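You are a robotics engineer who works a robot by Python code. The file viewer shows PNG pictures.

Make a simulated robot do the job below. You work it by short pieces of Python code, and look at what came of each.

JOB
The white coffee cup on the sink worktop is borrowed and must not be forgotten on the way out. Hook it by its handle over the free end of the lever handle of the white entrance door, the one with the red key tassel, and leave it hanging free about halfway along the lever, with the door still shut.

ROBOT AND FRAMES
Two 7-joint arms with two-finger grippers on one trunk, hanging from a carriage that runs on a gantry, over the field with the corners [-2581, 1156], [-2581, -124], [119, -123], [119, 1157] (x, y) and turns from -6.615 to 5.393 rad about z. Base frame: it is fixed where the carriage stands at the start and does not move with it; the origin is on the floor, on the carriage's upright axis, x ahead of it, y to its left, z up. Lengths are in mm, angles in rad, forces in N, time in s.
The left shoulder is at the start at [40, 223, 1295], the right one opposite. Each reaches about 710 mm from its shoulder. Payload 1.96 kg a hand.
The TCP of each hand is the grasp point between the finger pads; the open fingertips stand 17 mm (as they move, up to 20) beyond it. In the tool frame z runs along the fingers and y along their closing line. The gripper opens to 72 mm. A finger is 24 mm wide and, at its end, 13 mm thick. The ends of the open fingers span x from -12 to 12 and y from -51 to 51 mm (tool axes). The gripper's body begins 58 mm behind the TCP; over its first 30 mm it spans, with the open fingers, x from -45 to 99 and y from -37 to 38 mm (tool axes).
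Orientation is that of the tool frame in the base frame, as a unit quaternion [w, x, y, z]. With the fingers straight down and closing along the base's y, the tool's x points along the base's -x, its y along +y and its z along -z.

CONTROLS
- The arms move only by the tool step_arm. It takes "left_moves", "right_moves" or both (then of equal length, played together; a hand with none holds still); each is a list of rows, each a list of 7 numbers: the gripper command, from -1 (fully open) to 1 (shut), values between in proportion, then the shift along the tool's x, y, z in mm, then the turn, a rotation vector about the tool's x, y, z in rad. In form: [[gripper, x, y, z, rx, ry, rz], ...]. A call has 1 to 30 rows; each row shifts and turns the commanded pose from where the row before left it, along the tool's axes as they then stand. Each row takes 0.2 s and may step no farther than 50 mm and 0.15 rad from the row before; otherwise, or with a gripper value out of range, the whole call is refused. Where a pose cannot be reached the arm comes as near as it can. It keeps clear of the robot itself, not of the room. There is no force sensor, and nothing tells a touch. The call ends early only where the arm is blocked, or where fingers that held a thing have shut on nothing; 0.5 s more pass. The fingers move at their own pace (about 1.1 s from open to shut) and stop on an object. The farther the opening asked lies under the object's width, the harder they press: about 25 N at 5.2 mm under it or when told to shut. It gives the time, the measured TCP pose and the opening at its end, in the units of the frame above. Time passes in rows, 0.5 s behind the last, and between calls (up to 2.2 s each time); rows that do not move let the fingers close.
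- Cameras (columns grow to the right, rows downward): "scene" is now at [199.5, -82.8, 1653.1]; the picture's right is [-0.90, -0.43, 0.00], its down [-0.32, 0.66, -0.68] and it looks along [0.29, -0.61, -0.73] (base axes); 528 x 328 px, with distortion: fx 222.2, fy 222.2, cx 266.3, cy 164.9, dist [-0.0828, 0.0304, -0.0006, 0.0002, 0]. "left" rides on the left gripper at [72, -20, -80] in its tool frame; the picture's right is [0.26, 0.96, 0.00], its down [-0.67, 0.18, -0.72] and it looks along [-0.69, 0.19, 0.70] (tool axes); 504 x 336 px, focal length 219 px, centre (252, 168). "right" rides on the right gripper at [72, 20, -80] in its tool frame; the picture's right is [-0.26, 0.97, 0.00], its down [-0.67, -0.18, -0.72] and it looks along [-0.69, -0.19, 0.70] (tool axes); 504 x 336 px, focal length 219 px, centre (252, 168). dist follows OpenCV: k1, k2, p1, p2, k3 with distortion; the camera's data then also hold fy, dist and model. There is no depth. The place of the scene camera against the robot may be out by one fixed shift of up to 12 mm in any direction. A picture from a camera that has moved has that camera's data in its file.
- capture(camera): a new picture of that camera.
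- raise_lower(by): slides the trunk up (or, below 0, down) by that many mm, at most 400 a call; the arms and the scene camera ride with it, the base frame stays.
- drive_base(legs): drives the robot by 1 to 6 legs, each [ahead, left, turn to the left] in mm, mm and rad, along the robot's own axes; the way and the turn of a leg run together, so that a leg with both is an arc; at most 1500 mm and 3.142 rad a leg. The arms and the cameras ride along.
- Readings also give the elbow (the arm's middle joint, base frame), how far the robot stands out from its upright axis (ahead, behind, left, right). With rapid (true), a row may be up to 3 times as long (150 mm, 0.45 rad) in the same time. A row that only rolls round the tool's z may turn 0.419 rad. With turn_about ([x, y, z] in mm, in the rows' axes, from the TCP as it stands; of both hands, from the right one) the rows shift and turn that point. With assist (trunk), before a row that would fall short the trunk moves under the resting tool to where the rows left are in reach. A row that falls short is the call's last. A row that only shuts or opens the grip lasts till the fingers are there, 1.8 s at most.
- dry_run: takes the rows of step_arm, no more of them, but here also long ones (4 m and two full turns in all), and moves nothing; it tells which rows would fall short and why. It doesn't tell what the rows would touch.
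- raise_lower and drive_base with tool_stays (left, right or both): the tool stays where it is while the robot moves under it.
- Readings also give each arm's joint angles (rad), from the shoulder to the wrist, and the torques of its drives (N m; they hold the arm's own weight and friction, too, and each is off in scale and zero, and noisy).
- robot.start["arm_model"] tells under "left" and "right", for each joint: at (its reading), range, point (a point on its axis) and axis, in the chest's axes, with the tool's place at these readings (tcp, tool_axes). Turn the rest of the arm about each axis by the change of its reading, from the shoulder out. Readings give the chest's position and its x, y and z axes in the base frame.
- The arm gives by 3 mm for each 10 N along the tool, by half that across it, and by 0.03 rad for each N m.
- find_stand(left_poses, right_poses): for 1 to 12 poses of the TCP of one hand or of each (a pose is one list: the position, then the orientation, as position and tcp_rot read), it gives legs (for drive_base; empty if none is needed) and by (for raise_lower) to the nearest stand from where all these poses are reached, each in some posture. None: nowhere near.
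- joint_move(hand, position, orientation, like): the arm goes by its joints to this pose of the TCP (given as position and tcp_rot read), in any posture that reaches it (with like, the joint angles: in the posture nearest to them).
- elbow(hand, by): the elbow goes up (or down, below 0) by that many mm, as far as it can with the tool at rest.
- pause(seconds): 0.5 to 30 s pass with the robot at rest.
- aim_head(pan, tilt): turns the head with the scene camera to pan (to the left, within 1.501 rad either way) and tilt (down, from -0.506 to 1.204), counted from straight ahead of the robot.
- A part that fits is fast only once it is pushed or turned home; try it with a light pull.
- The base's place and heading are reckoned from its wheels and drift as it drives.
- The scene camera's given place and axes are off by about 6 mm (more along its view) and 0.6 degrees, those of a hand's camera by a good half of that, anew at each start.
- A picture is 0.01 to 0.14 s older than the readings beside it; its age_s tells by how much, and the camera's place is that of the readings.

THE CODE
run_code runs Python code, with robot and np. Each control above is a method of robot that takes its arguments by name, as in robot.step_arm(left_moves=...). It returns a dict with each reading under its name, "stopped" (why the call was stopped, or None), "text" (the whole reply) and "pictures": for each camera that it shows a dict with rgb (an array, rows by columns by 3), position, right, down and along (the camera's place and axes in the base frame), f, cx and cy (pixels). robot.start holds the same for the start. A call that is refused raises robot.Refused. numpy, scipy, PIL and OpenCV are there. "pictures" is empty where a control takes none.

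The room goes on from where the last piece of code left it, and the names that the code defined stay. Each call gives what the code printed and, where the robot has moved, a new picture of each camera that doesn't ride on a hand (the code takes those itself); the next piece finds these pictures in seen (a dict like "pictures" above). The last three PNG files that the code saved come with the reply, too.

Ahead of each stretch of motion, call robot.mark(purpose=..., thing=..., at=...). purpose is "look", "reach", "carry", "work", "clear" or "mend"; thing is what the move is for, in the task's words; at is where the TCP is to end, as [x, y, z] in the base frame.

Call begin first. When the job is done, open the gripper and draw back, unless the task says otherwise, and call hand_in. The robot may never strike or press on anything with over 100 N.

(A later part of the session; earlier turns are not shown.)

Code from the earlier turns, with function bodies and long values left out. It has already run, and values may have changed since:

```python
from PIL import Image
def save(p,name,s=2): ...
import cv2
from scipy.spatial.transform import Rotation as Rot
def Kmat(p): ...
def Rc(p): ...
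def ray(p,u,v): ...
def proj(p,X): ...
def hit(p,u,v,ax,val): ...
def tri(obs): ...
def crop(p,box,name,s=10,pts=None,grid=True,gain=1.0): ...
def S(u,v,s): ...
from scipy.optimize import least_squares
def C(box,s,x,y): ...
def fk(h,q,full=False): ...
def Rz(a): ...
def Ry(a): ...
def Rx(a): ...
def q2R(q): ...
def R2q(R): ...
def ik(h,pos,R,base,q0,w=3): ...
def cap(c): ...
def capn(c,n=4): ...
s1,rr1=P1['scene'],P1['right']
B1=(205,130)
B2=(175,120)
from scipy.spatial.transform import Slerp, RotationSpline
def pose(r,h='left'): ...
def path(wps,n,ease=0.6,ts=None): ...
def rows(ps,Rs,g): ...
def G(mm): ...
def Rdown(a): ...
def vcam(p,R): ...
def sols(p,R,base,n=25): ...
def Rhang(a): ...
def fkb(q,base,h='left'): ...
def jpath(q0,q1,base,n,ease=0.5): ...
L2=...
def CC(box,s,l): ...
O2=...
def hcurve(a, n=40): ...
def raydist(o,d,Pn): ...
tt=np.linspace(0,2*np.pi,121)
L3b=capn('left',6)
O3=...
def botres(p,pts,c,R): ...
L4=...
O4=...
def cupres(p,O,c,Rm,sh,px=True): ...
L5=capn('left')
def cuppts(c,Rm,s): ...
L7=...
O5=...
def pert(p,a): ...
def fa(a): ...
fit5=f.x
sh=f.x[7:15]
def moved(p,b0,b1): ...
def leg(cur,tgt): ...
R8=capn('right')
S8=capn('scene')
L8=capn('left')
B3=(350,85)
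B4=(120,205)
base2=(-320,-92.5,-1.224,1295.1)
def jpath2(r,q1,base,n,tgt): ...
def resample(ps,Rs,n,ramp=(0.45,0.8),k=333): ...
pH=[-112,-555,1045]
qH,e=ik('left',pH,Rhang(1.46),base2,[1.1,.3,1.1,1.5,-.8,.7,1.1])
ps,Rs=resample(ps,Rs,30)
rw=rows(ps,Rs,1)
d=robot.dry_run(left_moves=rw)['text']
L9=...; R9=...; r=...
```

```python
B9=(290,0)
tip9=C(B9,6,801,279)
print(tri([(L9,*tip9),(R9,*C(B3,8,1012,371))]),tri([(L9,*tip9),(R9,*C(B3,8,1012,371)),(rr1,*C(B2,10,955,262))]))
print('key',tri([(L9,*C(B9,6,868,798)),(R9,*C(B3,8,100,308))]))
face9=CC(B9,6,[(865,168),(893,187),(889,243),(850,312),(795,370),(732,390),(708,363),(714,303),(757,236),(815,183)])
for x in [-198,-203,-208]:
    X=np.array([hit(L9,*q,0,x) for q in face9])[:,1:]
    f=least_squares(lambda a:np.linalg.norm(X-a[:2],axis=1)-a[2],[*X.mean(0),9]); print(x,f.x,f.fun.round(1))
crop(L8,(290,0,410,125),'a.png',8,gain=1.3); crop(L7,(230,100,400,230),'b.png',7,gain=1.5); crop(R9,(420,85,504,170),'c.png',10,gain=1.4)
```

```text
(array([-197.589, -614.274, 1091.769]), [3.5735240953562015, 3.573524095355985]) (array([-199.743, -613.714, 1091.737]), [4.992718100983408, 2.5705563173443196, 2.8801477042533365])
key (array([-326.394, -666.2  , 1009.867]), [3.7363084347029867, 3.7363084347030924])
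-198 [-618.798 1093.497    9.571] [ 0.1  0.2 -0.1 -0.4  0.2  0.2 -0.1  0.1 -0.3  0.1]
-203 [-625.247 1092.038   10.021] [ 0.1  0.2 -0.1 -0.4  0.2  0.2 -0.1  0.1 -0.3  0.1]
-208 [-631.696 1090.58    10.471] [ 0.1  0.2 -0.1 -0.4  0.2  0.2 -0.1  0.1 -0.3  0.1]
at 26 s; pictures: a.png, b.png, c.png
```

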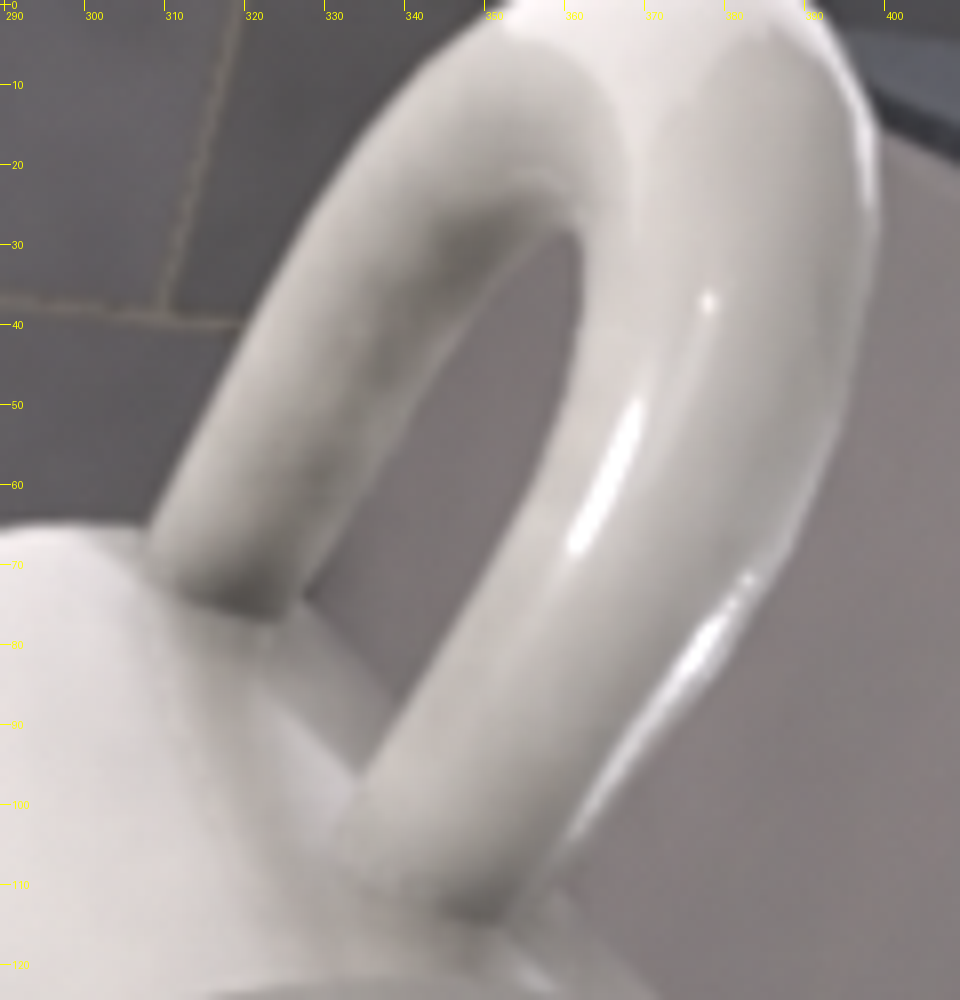

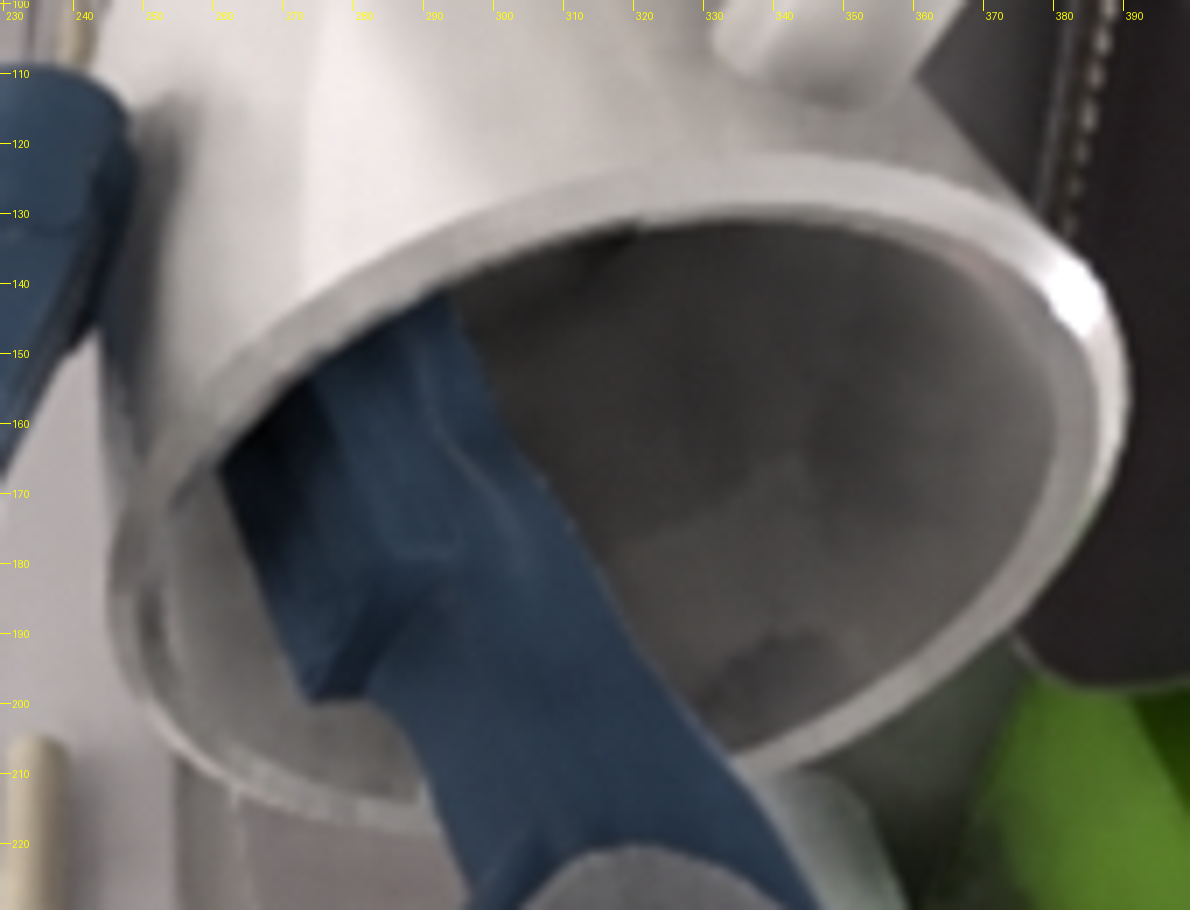

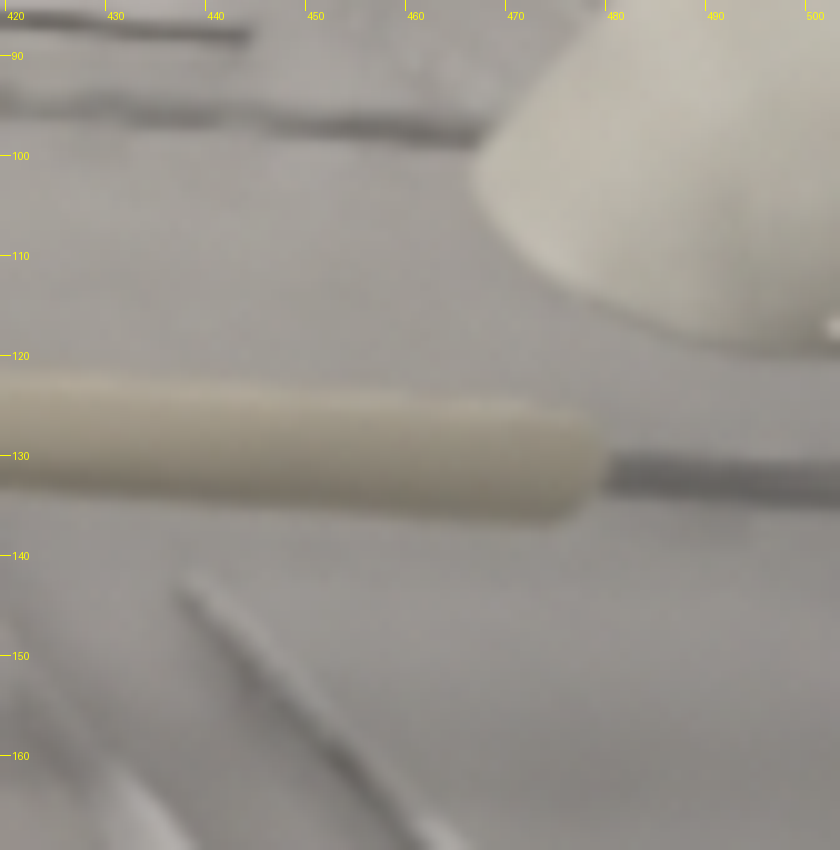

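```python
for O,n in [(O2,11),(O3,7),(O4,13),(O5,12)]: O['ro']=O['rim'][:n]; O['ri']=O['rim'][n:]
O4['ro']=O4['ro']+CC((230,85),9,[(530,87),(640,80),(750,93),(850,128)])
O5['ro']=O5['ro']+CC((230,100),7,[(450,212),(600,177),(750,171),(880,192),(980,235)])
O8=dict(handle=CC((290,0),8,[(165,490),(215,385),(270,280),(335,175),(400,90),(470,27),(835,20),(865,75),(880,160),(873,270),(853,390),(828,470),(788,560),(725,660),(655,750),(590,835),
  (385,735),(440,645),(500,550),(545,460),(573,370),(583,275),(530,245),(475,310),(420,400),(370,485),(325,560)]),
  ro=CC((230,100),7,[(1105,295),(1129,380),(1120,465),(1082,550),(1020,625),(930,695),(850,742),(770,777),(400,834),(300,820),(210,782),(140,712),(108,620),(270,325),(400,248),(530,192),(660,161),(790,153),(900,167),(1000,205)]),
  ri=CC((230,100),7,[(250,420),(350,340),(470,275),(600,235),(740,221),(850,227)]),
  wall=CC((230,100),7,[(940,105),(1000,175),(101,380),(104,480)]))
def cupres2(p,O,c,Rm,s):
    Ro,Ri,tr=s[:3]; k=s[7]; Rw=s[8]; res=[]
    H=hcurve(s[3:7]); ax=np.array([[0,0,100.],[0,0,-200]]); cir=np.c_[np.cos(tt),np.sin(tt),0*tt]
    def lr(q,ky=1):
        o,d=ray(p,*q); o=Rm.T@(o-c); d=Rm.T@d; o=o/[1,ky,1]; d=d/[1,ky,1]; return o,d/np.linalg.norm(d)
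    for key,R_ in [('ro',Ro),('ri',Ri)]:
        for q in O.get(key,[]):
            o,d=lr(q); X=o-d*o[2]/d[2]; res.append(np.sign(np.linalg.norm(X)-R_)*raydist(o,d,cir*R_))
    for q in O.get('handle',[]): res.append((raydist(*lr(q,k),H)-tr)*(1+k)/2)
    for q in O.get('wall',[]): res.append(raydist(*lr(q),ax)-Rw)
    return np.array(res)*(219/np.linalg.norm(c-p['position']))
TC=vcam([0,0,0],np.eye(3)); Rct0=np.diag([1.,-1,-1])
def fa(a,split=False):
    z=a[0]; c2=np.array([a[1],a[2],z]); c3=np.array([a[4],a[5],z]); s=a[7:16]
    e=a[22:28]*[2,2,2,.004,.004,.004]; E=a[28:].reshape(4,6)*[.4,.4,.4,.002,.002,.002]
    L=[cupres2(pert(L2,e+E[0]),O2,c2,Rz(a[3]),s),cupres2(pert(L3b,e+E[1]),O3,c3,Rz(a[6]),s),cupres2(pert(L4,e+E[2]),O4,c3,Rz(a[6]),s),cupres2(pert(L5,e+E[3]),O5,c3,Rz(a[6]),s),
       cupres2(pert(TC,e),O8,a[16:19],Rot.from_rotvec(a[19:22]).as_matrix()@Rct0,s)]
    return L if split else np.r_[2*np.concatenate(L),a[22:]]
f=least_squares(fa,np.r_[fit5[:7],34.5,31.5,sh[2:8],34.5,0,34,-13,0,0,0,np.zeros(30)],x_scale='jac'); fit6=f.x
sd=np.sqrt(np.diag(np.linalg.inv(f.jac.T@f.jac)))
print(f.x[:7],'\nshape',f.x[7:16],'\ninhand',f.x[16:22],'\n',f.x[22:].reshape(5,6),[np.sqrt(np.mean(x**2)).round(2) for x in fa(f.x,True)]); print(sd[:22])
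```

```text
[ 969.572  837.281 -145.476    1.088  826.378 -235.498    1.162] 
shape [ 33.733  29.591   5.438 -13.257 -51.082  63.445  17.143   1.053  33.004] 
inhand [  4.899  31.702 -11.427   0.076  -0.014   0.029] 
 [[-0.271  0.065  0.088  0.421  1.009  0.971]
 [-0.     0.032 -0.031  0.417 -0.129 -0.13 ]
 [ 0.244  1.013  0.024 -0.469 -0.067 -0.189]
 [-0.501 -0.563 -1.406  0.909 -0.15   2.491]
 [ 0.203 -0.47   1.431 -0.646  0.85  -1.686]] [np.float64(0.32), np.float64(0.36), np.float64(0.76), np.float64(0.48), np.float64(0.31)]
[2.158 2.21  2.244 0.009 1.994 2.092 0.005 0.293 0.271 0.152 0.338 0.618 0.555 0.634 0.037 0.288 2.019 1.978 2.088 0.003 0.004 0.006]
at 26 s; pictures: none, as the robot has not moved
```

```python
s6=fit6[7:16]
def inhand(O,s,x0=[3,33,-11,0.07,0,0]):
    f=least_squares(lambda a:cupres2(TC,O,a[:3],Rot.from_rotvec(a[3:]).as_matrix()@Rct0,s),x0); return f.x[:3],Rot.from_rotvec(f.x[3:]).as_matrix()@Rct0,f
ct,Rct,f=inhand(O8,s6); print(f.x)
hc=np.array([(s6[5]-s6[2]+s6[8])/2,0,(s6[3]+s6[4])/2]); ht=ct+Rct@hc; print('hole cup',hc,'tool',ht)
# has the cup shifted between L8 and L9?
def gm(p,b): 
    g=cv2.GaussianBlur(p['rgb'].mean(2).astype(np.float32),(0,0),.7); m=np.hypot(cv2.Sobel(g,5,1,0),cv2.Sobel(g,5,0,1)); return np.minimum(m,40)[b[1]:b[3],b[0]:b[2]]
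b=(235,0,410,225); im=np.dstack([gm(L8,b),gm(L9,b),gm(L9,b)])*6
Image.fromarray(im.astype(np.uint8)).resize((175*5,225*5),Image.BICUBIC).save('a.png')
def plane(p,a,b):
    n=np.cross(ray(p,*a)[1],ray(p,*b)[1]); return n/np.linalg.norm(n)
nl=plane(L9,*CC(B9,6,[(870,166),(1280,301)]))+plane(L9,*CC(B9,6,[(745,396),(1280,546)]))
nr=plane(R8,*CC(B3,8,[(570,290),(990,321)]))+plane(R8,*CC(B3,8,[(570,390),(990,418)]))
d=np.cross(nl,nr); print('lever dir',d/np.linalg.norm(d))
print('door floor line right',hit(R8,*S(600,30,2),2,0),hit(R8,*S(990,62,2),2,0),' left',hit(L8,*S(240,205,2),2,0),hit(L8,*S(440,222,2),2,0),hit(L9,*S(0,540,2),2,0),hit(L9,*S(195,551,2),2,0))
for a,b_ in [((570,290),(570,390)),((980,320),(980,418))]:
    o,d1=ray(R8,*C(B3,8,*a)); o,d2=ray(R8,*C(B3,8,*b_)); print('dia',(np.arctan2(d1[2],d1[1])-np.arctan2(d2[2],d2[1]))*np.linalg.norm(o[1:]-[-611,1092]))
```

```text
[  5.032  31.821 -11.419   0.081  -0.017   0.029]
hole cup [ 45.505   0.    -32.17 ] tool [50.008 30.503 21.46 ]
lever dir [-0.999  0.018  0.026]
door floor line right [-290.379 -675.681    0.   ] [ 782.646 -664.197    0.   ]  left [-309.766 -667.261    0.   ] [ 238.971 -663.881    0.   ] [ 625.724 -665.114    0.   ] [ 286.049 -673.222    0.   ]
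dia 18.179180350165208
dia 18.06608663196263
at 26 s; pictures: a.png
```

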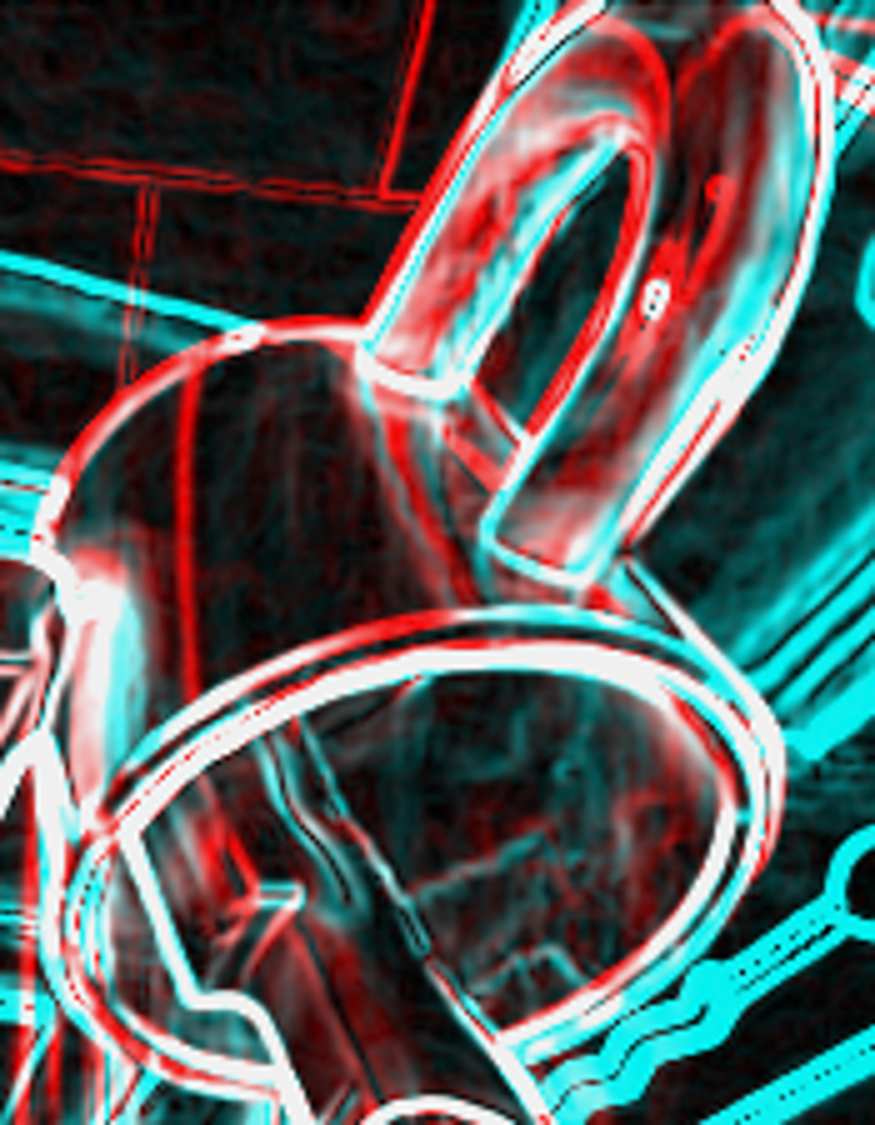

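```python
O9={k:[(u+.4,v+.8) for u,v in O8[k]] for k in O8}
O9['handle']=CC(B9,6,[(125,390),(170,300),(220,200),(270,120),(330,55),(640,35),(661,100),(664,180),(650,260),(627,350),(590,440),(530,520),(470,600),(280,575),(325,505),(375,425),(415,340),(440,260),(395,200),(345,260),(300,340),(255,420)])
ct,Rct,f=inhand(O9,s6); ht=ct+Rct@hc; print(f.x,np.std(f.fun),ht)
al=np.radians(6.5)
Rcup=np.array([[0,-np.sin(al),np.cos(al)],[1,0,0],[0,np.cos(al),np.sin(al)]]).T
Rt=Rcup@Rct.T
tip=np.array([-192.2,-611.3,1095.2]); ld=np.array([-1,0.0,0.02]); ld/=np.linalg.norm(ld)
pT=tip-27*ld-Rt@ht; print(pT,Rt)
ps,Rs=path([pose(r),(pT,Rt)],5); rw=rows(ps,Rs,1)
d=robot.dry_run(left_moves=rw+[[1,*(Rt.T@ld*100).tolist(),0,0,0],[0,0,0,-100,0,0,0]])['text']; print(d)
if d.startswith('every'):
    robot.mark(purpose='carry',thing='white coffee cup',at=(pT+90*ld).tolist())
    r=r10=robot.step_arm(left_moves=rw); print(r['text'])
    L10=capn('left'); R10=capn('right',6); S10=capn('scene',6)
    crop(L10,(290,0,504,140),'a.png',6,gain=1.3); crop(R10,(420,85,504,170),'b.png',12,gain=1.4); crop(S10,(100,255,180,328),'c.png',12,gain=1.3)
```

```text
[  4.764  32.093 -11.603   0.075  -0.02    0.032] 0.3171640641248146 [49.635 31.11  21.432]
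[-134.238 -587.532 1046.009] [[ 0.033 -0.997 -0.074]
 [-0.095  0.071 -0.993]
 [ 0.995  0.04  -0.092]]
max step 10.4 0.023
every row is in reach
clock: 27.5
left_position: [-132.7, -586.9, 1046.3]
left_tcp_rot: [-0.505, -0.513, 0.53, -0.448]
left_opening: 4.1
left_joint angles: [0.955, 0.375, 1.414, 1.431, -0.691, 0.524, 1.077]
left_joint torques: [9.78, -1.87, 6.13, 1.53, -1.82, -0.71, -0.01]
left_elbow: [37.7, -223.6, 1145.7]
right_position: [-551.6, -513.5, 1285.3]
right_tcp_rot: [0.0, 0.576, 0.818, 0.0]
right_opening: 72.0
right_joint angles: [2.861, -0.178, -0.838, 1.892, -0.731, -1.073, -0.133]
right_joint torques: [8.3, -1.45, -2.14, -5.0, -0.1, 0.03, 0.01]
right_elbow: [-463.6, -280.8, 1539.8]
left joints allow a turn about the tool's z of: [6.109, -2.793]
trunk travel left (down, up): [-778.0, 62.0]
robot x, y, heading: [-320.9, -94.4, -1.224]
stands out: [552.0, 94.0, 359.0, 412.0]
chest position: [-320.6, -93.7, 1294.4]
chest axes: [[0.3395, -0.9406, -0.0001], [0.9406, 0.3395, 0.0], [0.0, -0.0001, 1.0]]
head pan, tilt: [-1.126, 0.82]
at 27 s; pictures: scene, a.png, b.png, c.png
```

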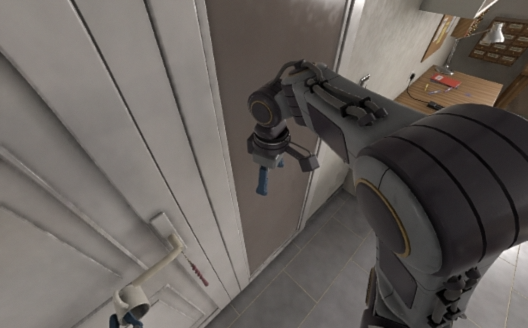

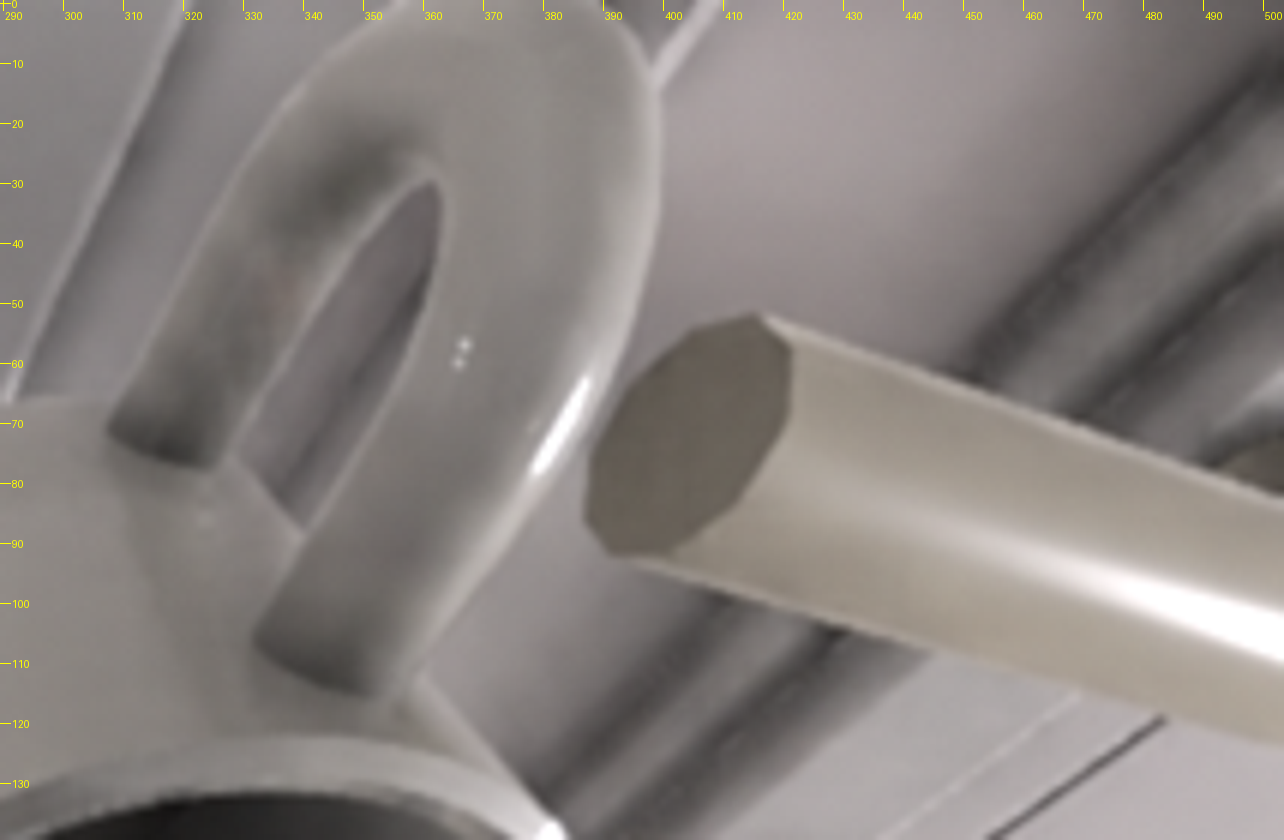

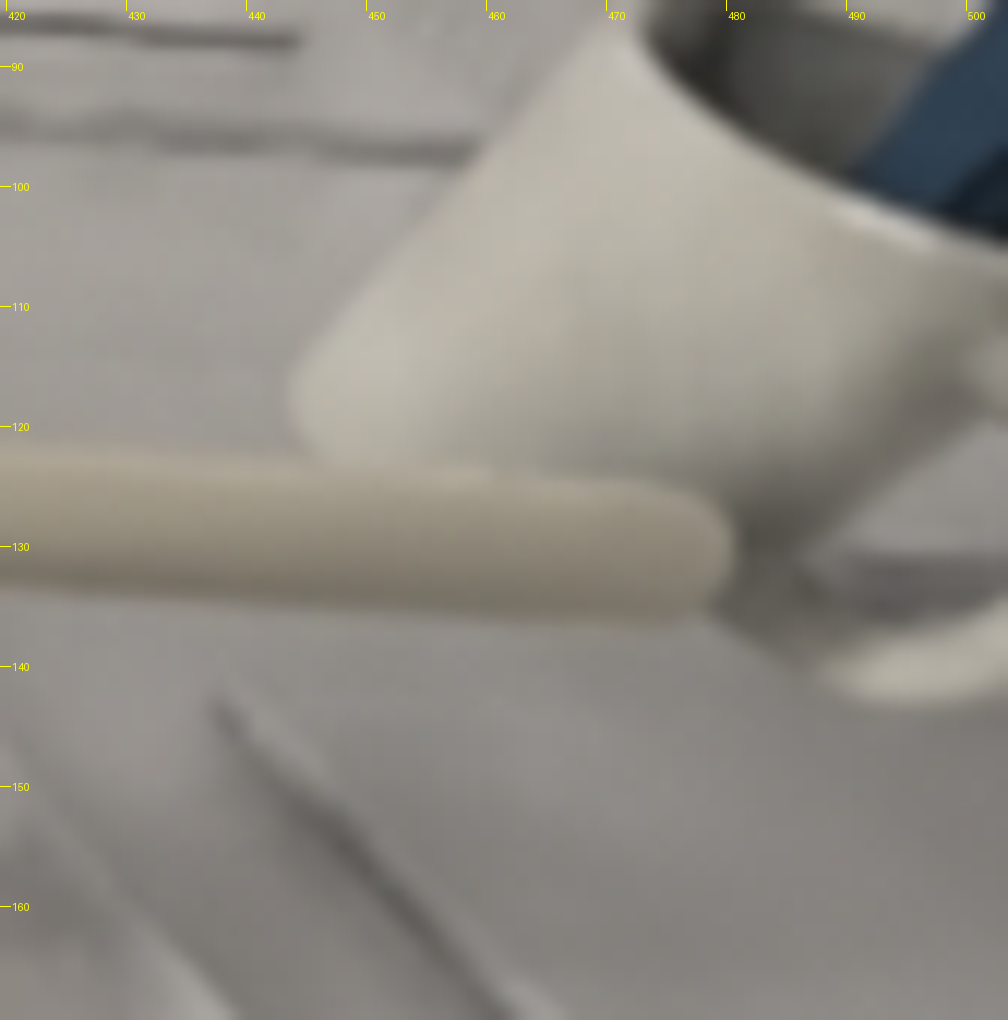

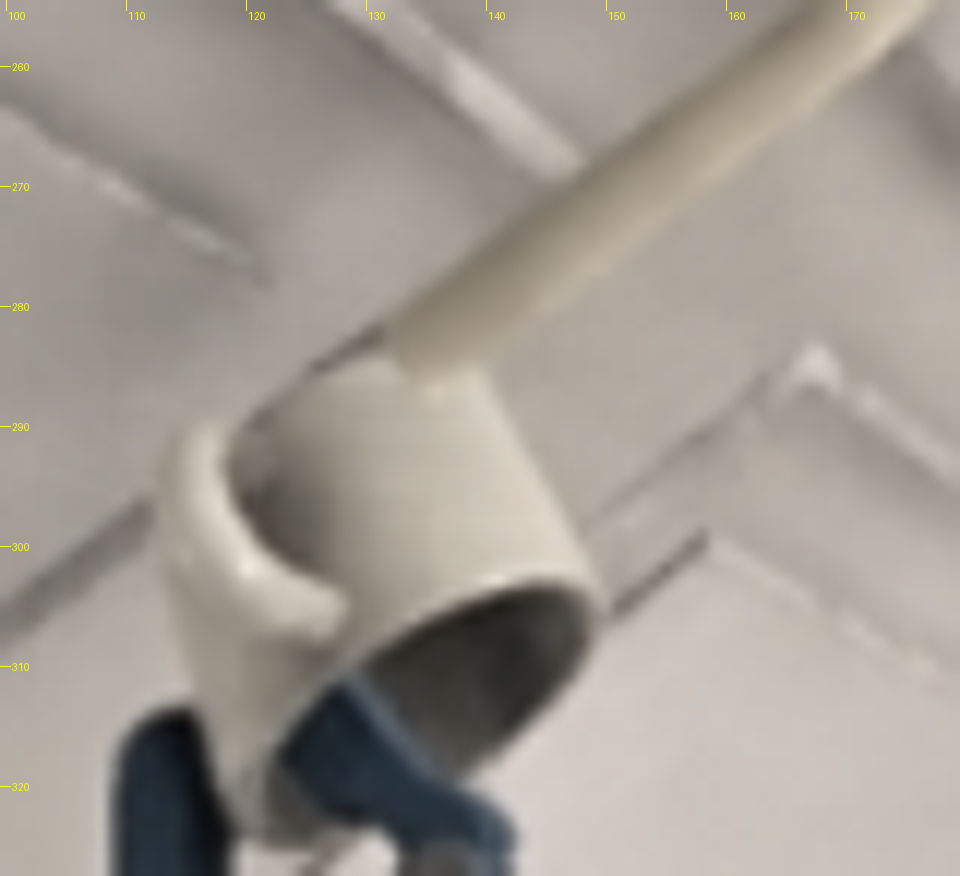

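```python
face10=CC(B9,6,[(756,313),(791,345),(789,412),(738,500),(668,553),(612,556),(583,515),(590,445),(630,380),(690,330)])
def facefit(p,face,c,rad): 
    return np.array([np.linalg.norm(hit(p,*q,0,c[0])[1:]-c[1:])-rad for q in face])*219/np.linalg.norm(c-p['position'])
f=least_squares(lambda a:np.r_[facefit(L9,face9,a[:3],a[3]),facefit(L10,face10,a[:3],a[3])],[*tip,9]); print('both',f.x,np.std(f.fun))
for nm,p,fc in [('9',L9,face9),('10',L10,face10)]:
    f=least_squares(lambda a:facefit(p,fc,a,9.0),tip); print(nm,f.x,np.std(f.fun))
tip10=f.x
pn,Rn=pose(r); cw=pn+Rn@ct; Rw=Rn@Rct; print('hole',pn+Rn@ht,'tip in cup rel. hole',Rw.T@(tip10-cw)-hc)
def tube(c,Rm,s):
    H=hcurve(s[3:7],25); H=np.r_[np.linspace(H[0]+[5,0,0],H[1],6),H[1:-1],np.linspace(H[-2],H[-1]+[5,0,0],6)]
    return np.r_[c+H@Rm.T,c+s[1]*np.c_[np.cos(tt),np.sin(tt),0*tt]@Rm.T]
ring=tip10+9*np.c_[0*tt,np.cos(tt),np.sin(tt)][::4]
for nm,p,box,tp in [('a.png',R10,(420,60,504,150),C((420,85),12,690,555)),('b.png',S10,(100,255,180,328),C((100,255),12,415,366))]:
    off=np.array(tp)-proj(p,tip10)[0]; print(off)
    crop(p,box,nm,12,pts=proj(p,np.r_[tube(cw,Rw,s6),ring,ring+ld*50])+off,gain=1.4)
```

```text
both [-182.424 -598.622 1098.383    8.013] 0.42839500465349445
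9 [-191.66  -610.622 1095.346] 0.23337876636394303
10 [-192.842 -609.955 1095.237] 0.17378001242679253
hole [-163.505 -610.477 1095.147] tip in cup rel. hole [ -0.077 -29.338   0.486]
[-7.204 -1.463]
[ 2.445 -7.676]
at 27 s; pictures: a.png, b.png
```

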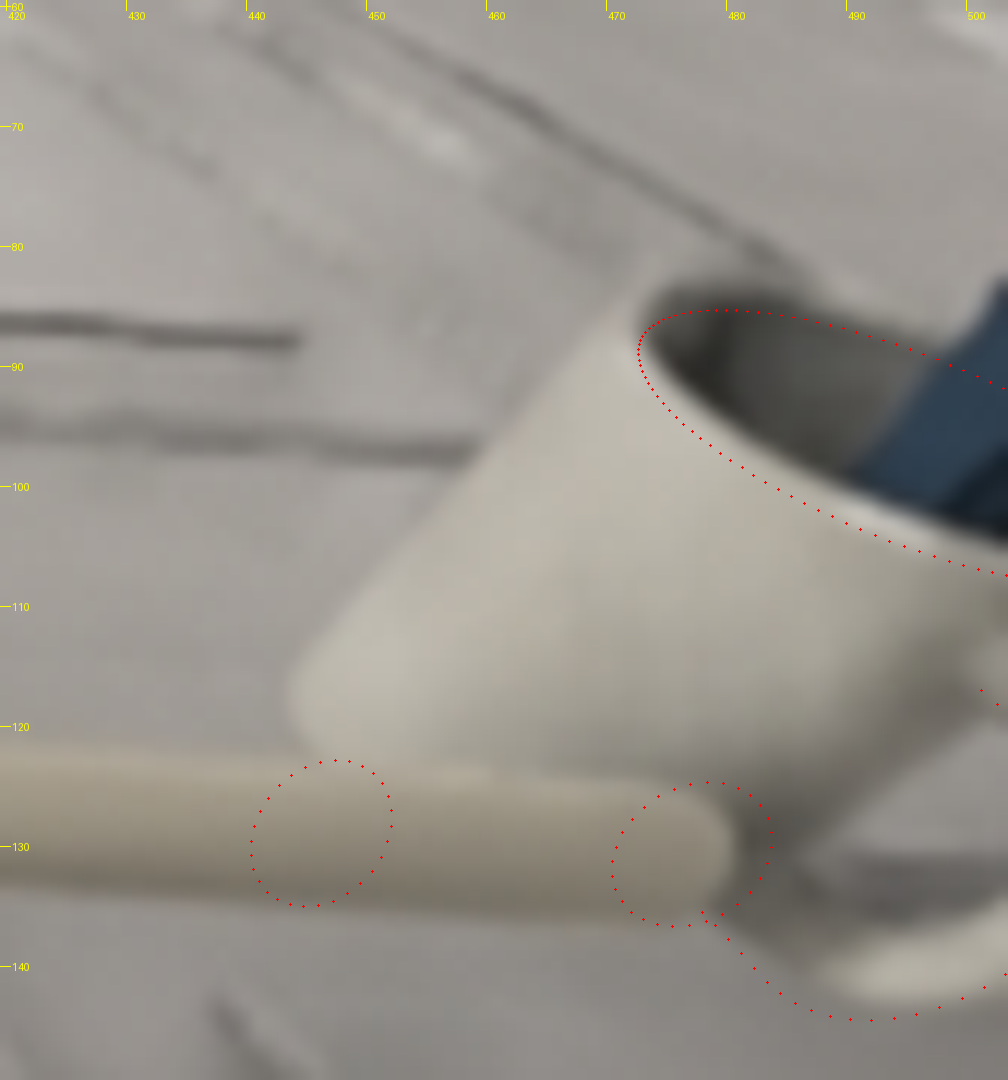

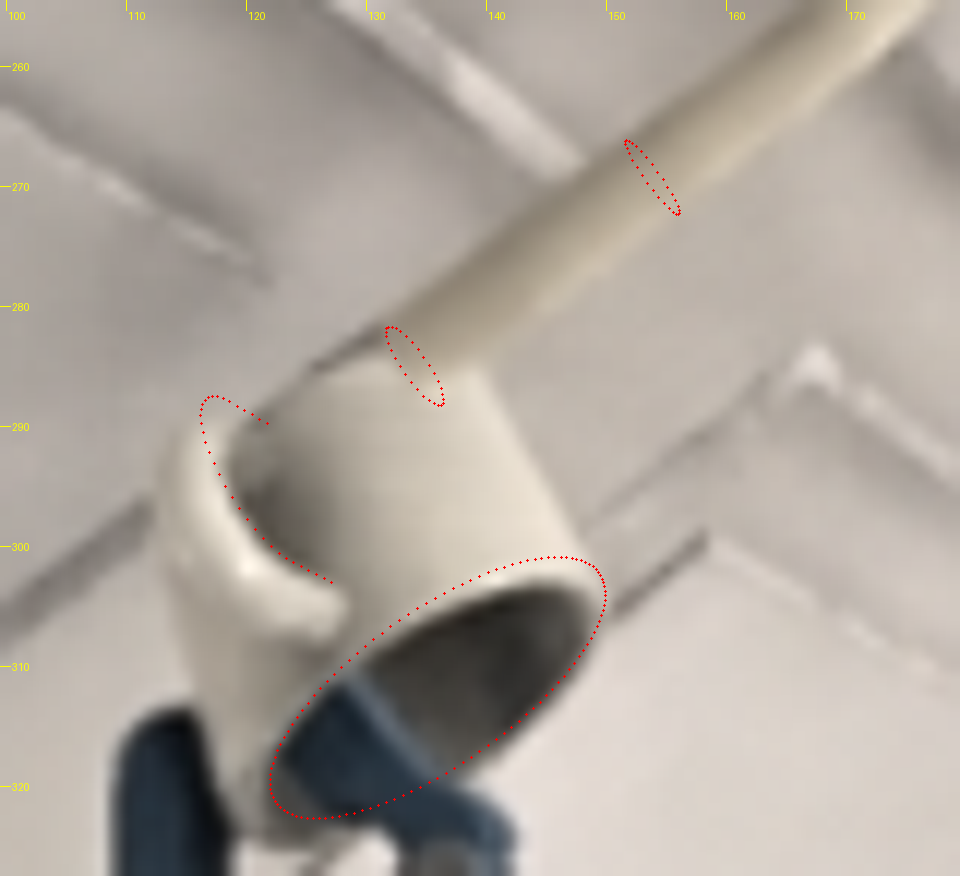

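```python
from scipy.ndimage import map_coordinates, gaussian_filter1d
def snap(p,uv,nrm,sign,rng_=4):
    g=p['rgb'].mean(2) if not callable(sign) else None
    t=np.arange(-rng_,rng_+.01,.1); v=map_coordinates(g,[uv[1]+t*nrm[1],uv[0]+t*nrm[0]],order=3,mode='nearest')
    d=gaussian_filter1d(v,3,order=1)*10; d=np.abs(d) if sign==0 else d*sign; i=d.argmax(); return t[i],d[i]
def rimoff(p,cw,Rw,off0):
    U=proj(p,cw+s6[1]*np.c_[np.cos(tt),np.sin(tt),0*tt]@Rw.T); off=np.array(off0,float); ctr=U.mean(0)
    for it in range(3):
        A=[];bb=[]
        for i in range(1,120,2):
            T=U[i+1]-U[i-1]; n=np.array([T[1],-T[0]])/np.linalg.norm(T); n*=np.sign(n@(U[i]-ctr)); u=U[i]+off
            if u[0]>p['rgb'].shape[1]-3 or u[1]>p['rgb'].shape[0]-3: continue
            t,s=snap(p,u,n,1,2.5)
            if s>5 and abs(t)<2.4: A.append([*n,1]); bb.append(t)
        x=least_squares(lambda x:np.array(A)@x-bb,[0,0,0],loss='soft_l1',f_scale=.3).x; off+=x[:2]
    return off,x[2],len(A)
def levoff(p,tip,off0,rng_=(12,60)):
    q=dict(p); c=p['rgb']; q['rgb']=np.repeat((c[...,0]-c[...,2])[...,None],3,2)
    out=[]
    for s in np.arange(*rng_,3):
        U=proj(p,[tip+ld*s,tip+ld*(s+1)]); T=U[1]-U[0]; n=np.array([T[1],-T[0]])/np.linalg.norm(T)
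        n*=np.sign(n@(proj(p,tip+ld*s+[0,1,0])[0]-U[0]))
        w=np.abs((proj(p,tip+ld*s+9*np.c_[0*tt,np.cos(tt),np.sin(tt)])-U[0])@n).max()
        o=off0@n
        a,_=snap(p,U[0]+n*(o+w),n,0,1.8); b,_=snap(p,U[0]+n*(o-w),n,0,1.8); out.append([o+(a+b)/2,(2*w+a-b)/w*9])
    k=n@(proj(p,tip+[0,1,0.14])[0]-proj(p,tip)[0])
    return np.median(out,0),np.std(out,0),n,k
for p,o0,o1 in [(R10,[-7.2,-3.6],[-7.2,-1.5]),(S10,[1.5,-6],[2.4,-7.7])]:
    ro=rimoff(p,cw,Rw,o0); lo_=levoff(p,tip10,np.array(o1)); print(ro,lo_,'cup toward room by',(ro[0]@lo_[2]-lo_[0][0])/lo_[3])
```

```text
(array([-7.656, -3.689]), np.float64(-0.6249978266064452), 36) (array([ 0.79 , 17.129]), array([0.257, 0.818]), array([ 0.057, -0.998]), np.float64(0.5186564350270686)) cup toward room by 4.741792143080433
(array([ 1.305, -5.444]), np.float64(0.08694395135269067), 56) (array([-5.545, 16.703]), array([0.253, 0.882]), array([0.621, 0.784]), np.float64(0.3540090200593408)) cup toward room by 5.899074868273838
at 27 s; pictures: none, as the robot has not moved
```

```python
def go(dw,n,g=1,Rto=None):
    pn,Rn=pose(r); ps,Rs=path([(pn,Rn),(pn+dw,Rn if Rto is None else Rto)],n); return robot.step_arm(left_moves=rows(ps,Rs,g))
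r=r11=go(np.array([-20,-4.2,-0.3]),3); print(r['left_position'],r['left_tcp_rot'],r['stopped'])
L11=capn('left'); R11=capn('right',6); S11=capn('scene',6)
crop(L11,(290,0,504,140),'a.png',6,gain=1.3); crop(R11,(440,95,504,160),'b.png',16,gain=1.4); crop(S11,(105,265,165,325),'c.png',16,gain=1.3)
```

```text
max step 8.9 0.0
[-154.8, -591.6, 1045.3] [-0.504, -0.513, 0.53, -0.449] None
at 28 s; pictures: scene, a.png, b.png, c.png
```

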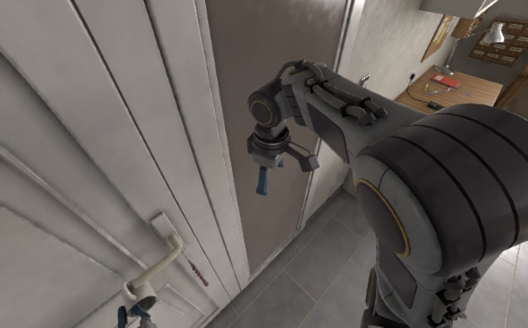

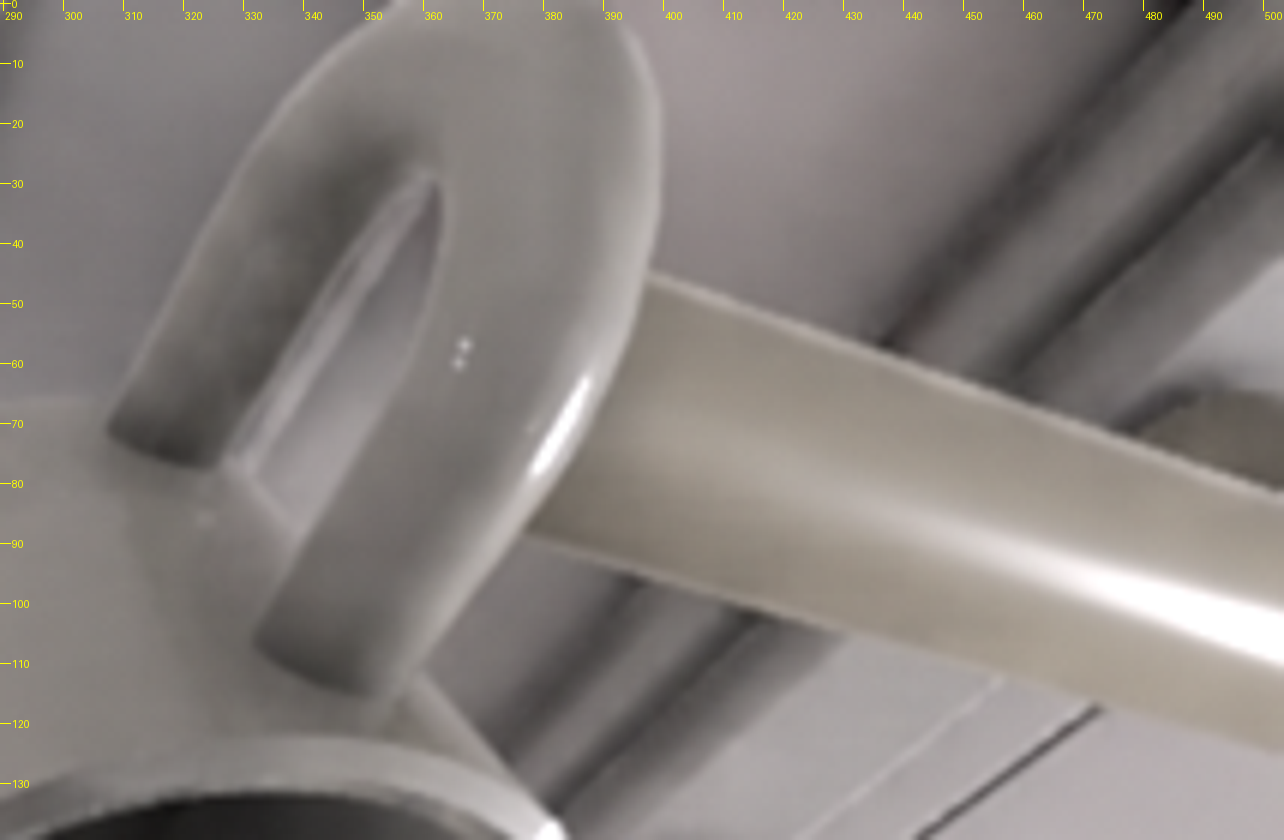

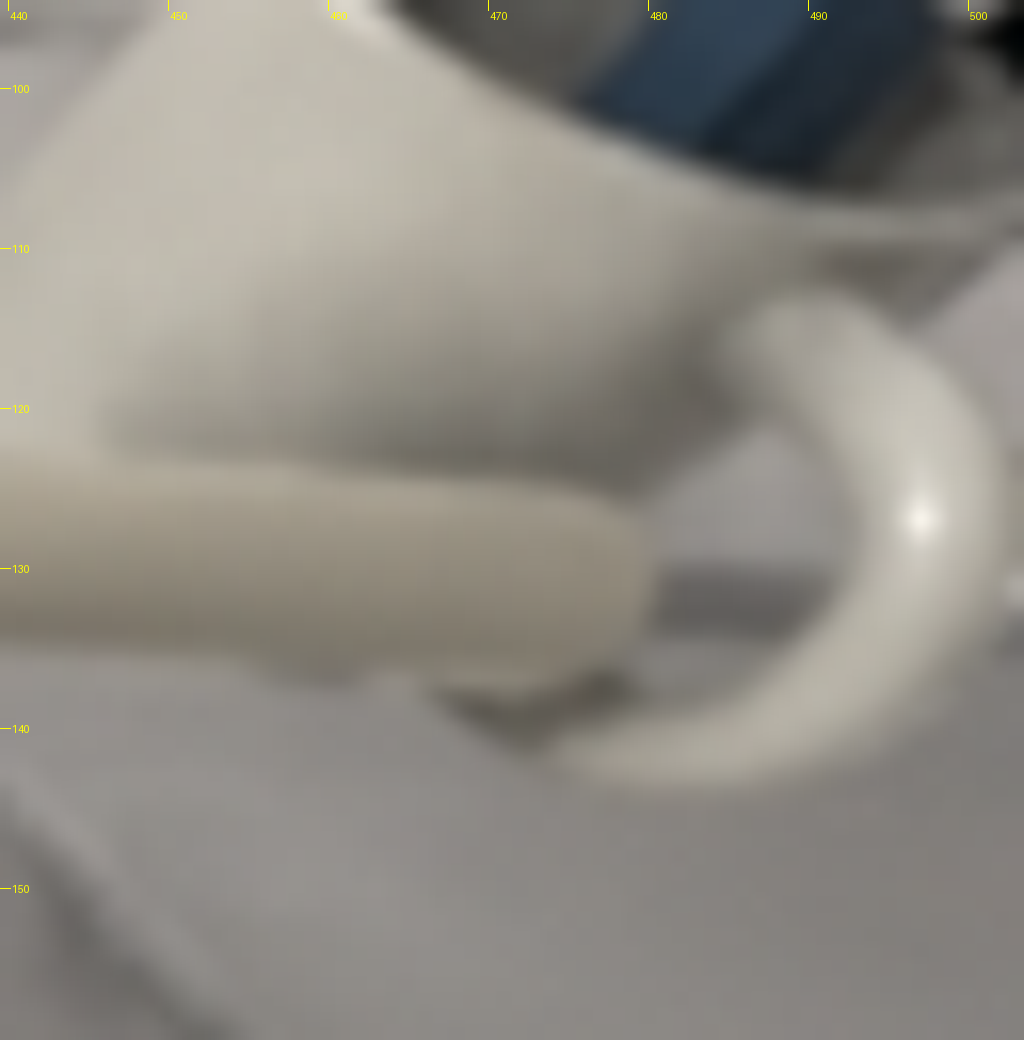

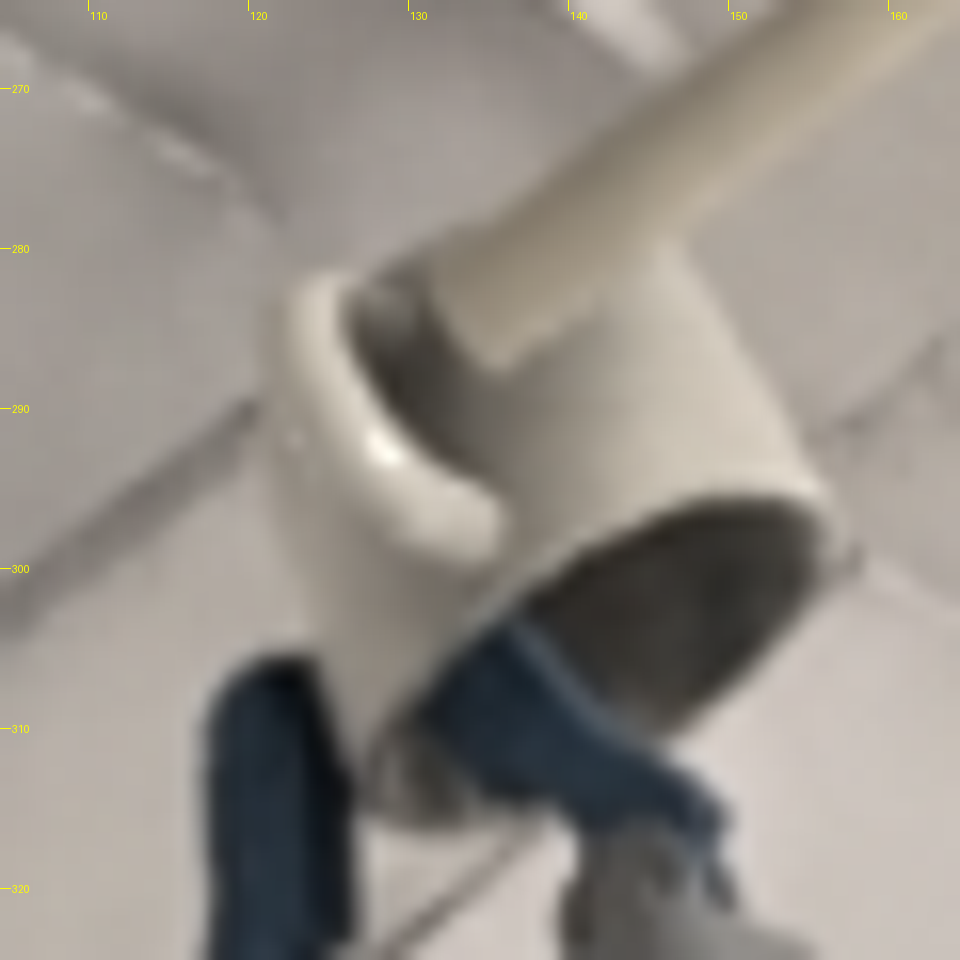

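```python
pn,Rn=pose(r); cw=pn+Rn@ct; Rw=Rn@Rct; hw=pn+Rn@ht; print('hole',hw)
tp=hw+ld*10
for nm,p,o0,o1,box in [('a.png',R11,[-7.6,-3.6],[-7.6,-3.3],(440,95,504,160)),('b.png',S11,[1.3,-5.5],[1.3,-5.5],(105,265,165,325))]:
    ro=rimoff(p,cw,Rw,o0); lo_=levoff(p,tp,np.array(o1),(8,60)); print(ro,lo_,'cup toward room by',(ro[0]@lo_[2]-lo_[0][0])/lo_[3])
    ring=tp+9*np.c_[0*tt,np.cos(tt),np.sin(tt)][::4]
    crop(p,box,nm,16,pts=proj(p,np.r_[tube(cw,Rw,s6),ring,ring+ld*30])+ro[0],gain=1.4)
for q in CC(B9,6,[(660,272),(1270,488),(535,537),(1270,752)]):
    o,d=ray(L11,*q); n=np.cross(d,ld); n/=np.linalg.norm(n); n*=np.sign(n[2]); print('edge above hole centre',(o-hw)@n)
```

```text
hole [-185.662 -615.234 1094.083]
(array([-4.626, -3.9  ]), np.float64(-0.013571415945603472), 47) (array([ 2.971, 18.444]), array([0.335, 1.336]), array([ 0.056, -0.998]), np.float64(0.5051999347851063)) cup toward room by 1.3166021220737398
(array([ 0.283, -4.258]), np.float64(0.1971448354731305), 56) (array([-3.99 , 15.605]), array([0.35 , 2.588]), array([0.619, 0.785]), np.float64(0.3491517728984673)) cup toward room by 2.3505384916379914
edge above hole centre 8.14270038111424
edge above hole centre 8.105812996866387
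edge above hole centre -10.946751115461327
edge above hole centre -11.61397471868364
at 28 s; pictures: a.png, b.png
```

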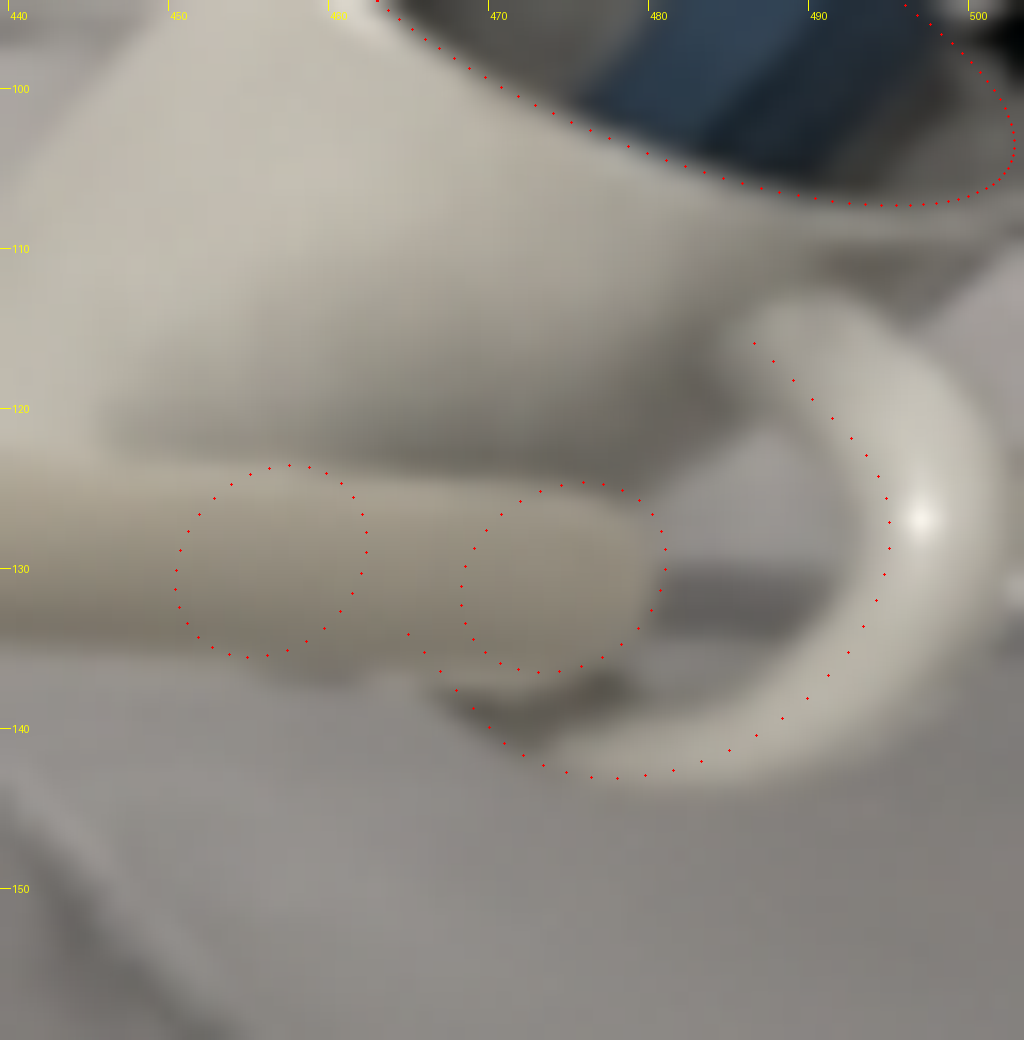

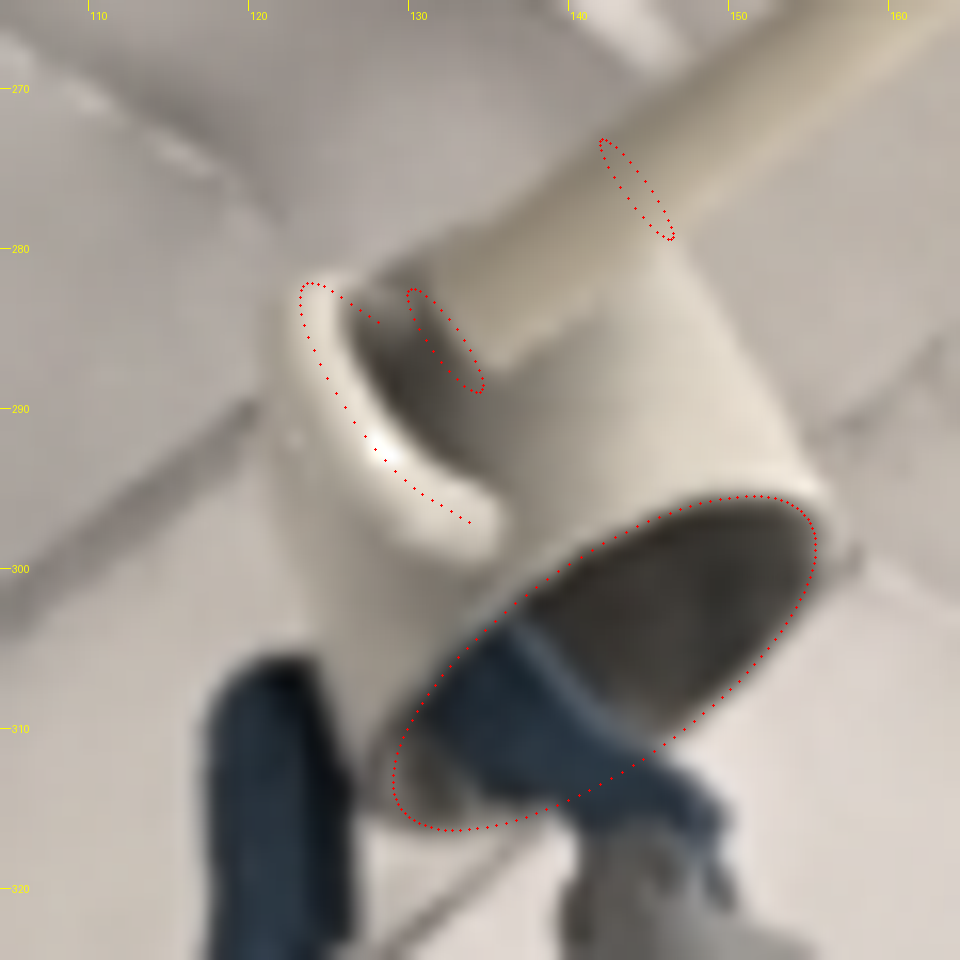

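```python
pn,Rn=pose(r)
ps=pn+np.array([[0,0,0],[-1.5,-1.6,-.4],[-6,-2,-.5],[-13,-2,-.4],[-21,-2,-.3],[-28,-2,-.2],[-32,-2,-.1]])
robot.mark(purpose='carry',thing='white coffee cup',at=(pn+[-74,-2,-3]).tolist())
r=r12=robot.step_arm(left_moves=rows(ps,[Rn]*len(ps),1)); print(r['left_position'],r['left_tcp_rot'],r['stopped'],r['left_joint torques'])
L12=capn('left'); R12=capn('right',6); S12=capn('scene',6)
crop(L12,(290,0,504,140),'a.png',6,gain=1.3); crop(R12,(425,95,489,160),'b.png',16,gain=1.4); crop(S12,(115,255,175,315),'c.png',16,gain=1.3)
```

```text
max step 8.0 0.0
[-186.4, -594.2, 1044.4] [-0.505, -0.513, 0.53, -0.448] None [8.52, -3.44, 5.14, 1.46, -1.42, -0.67, -0.05]
at 30 s; pictures: scene, a.png, b.png, c.png
```

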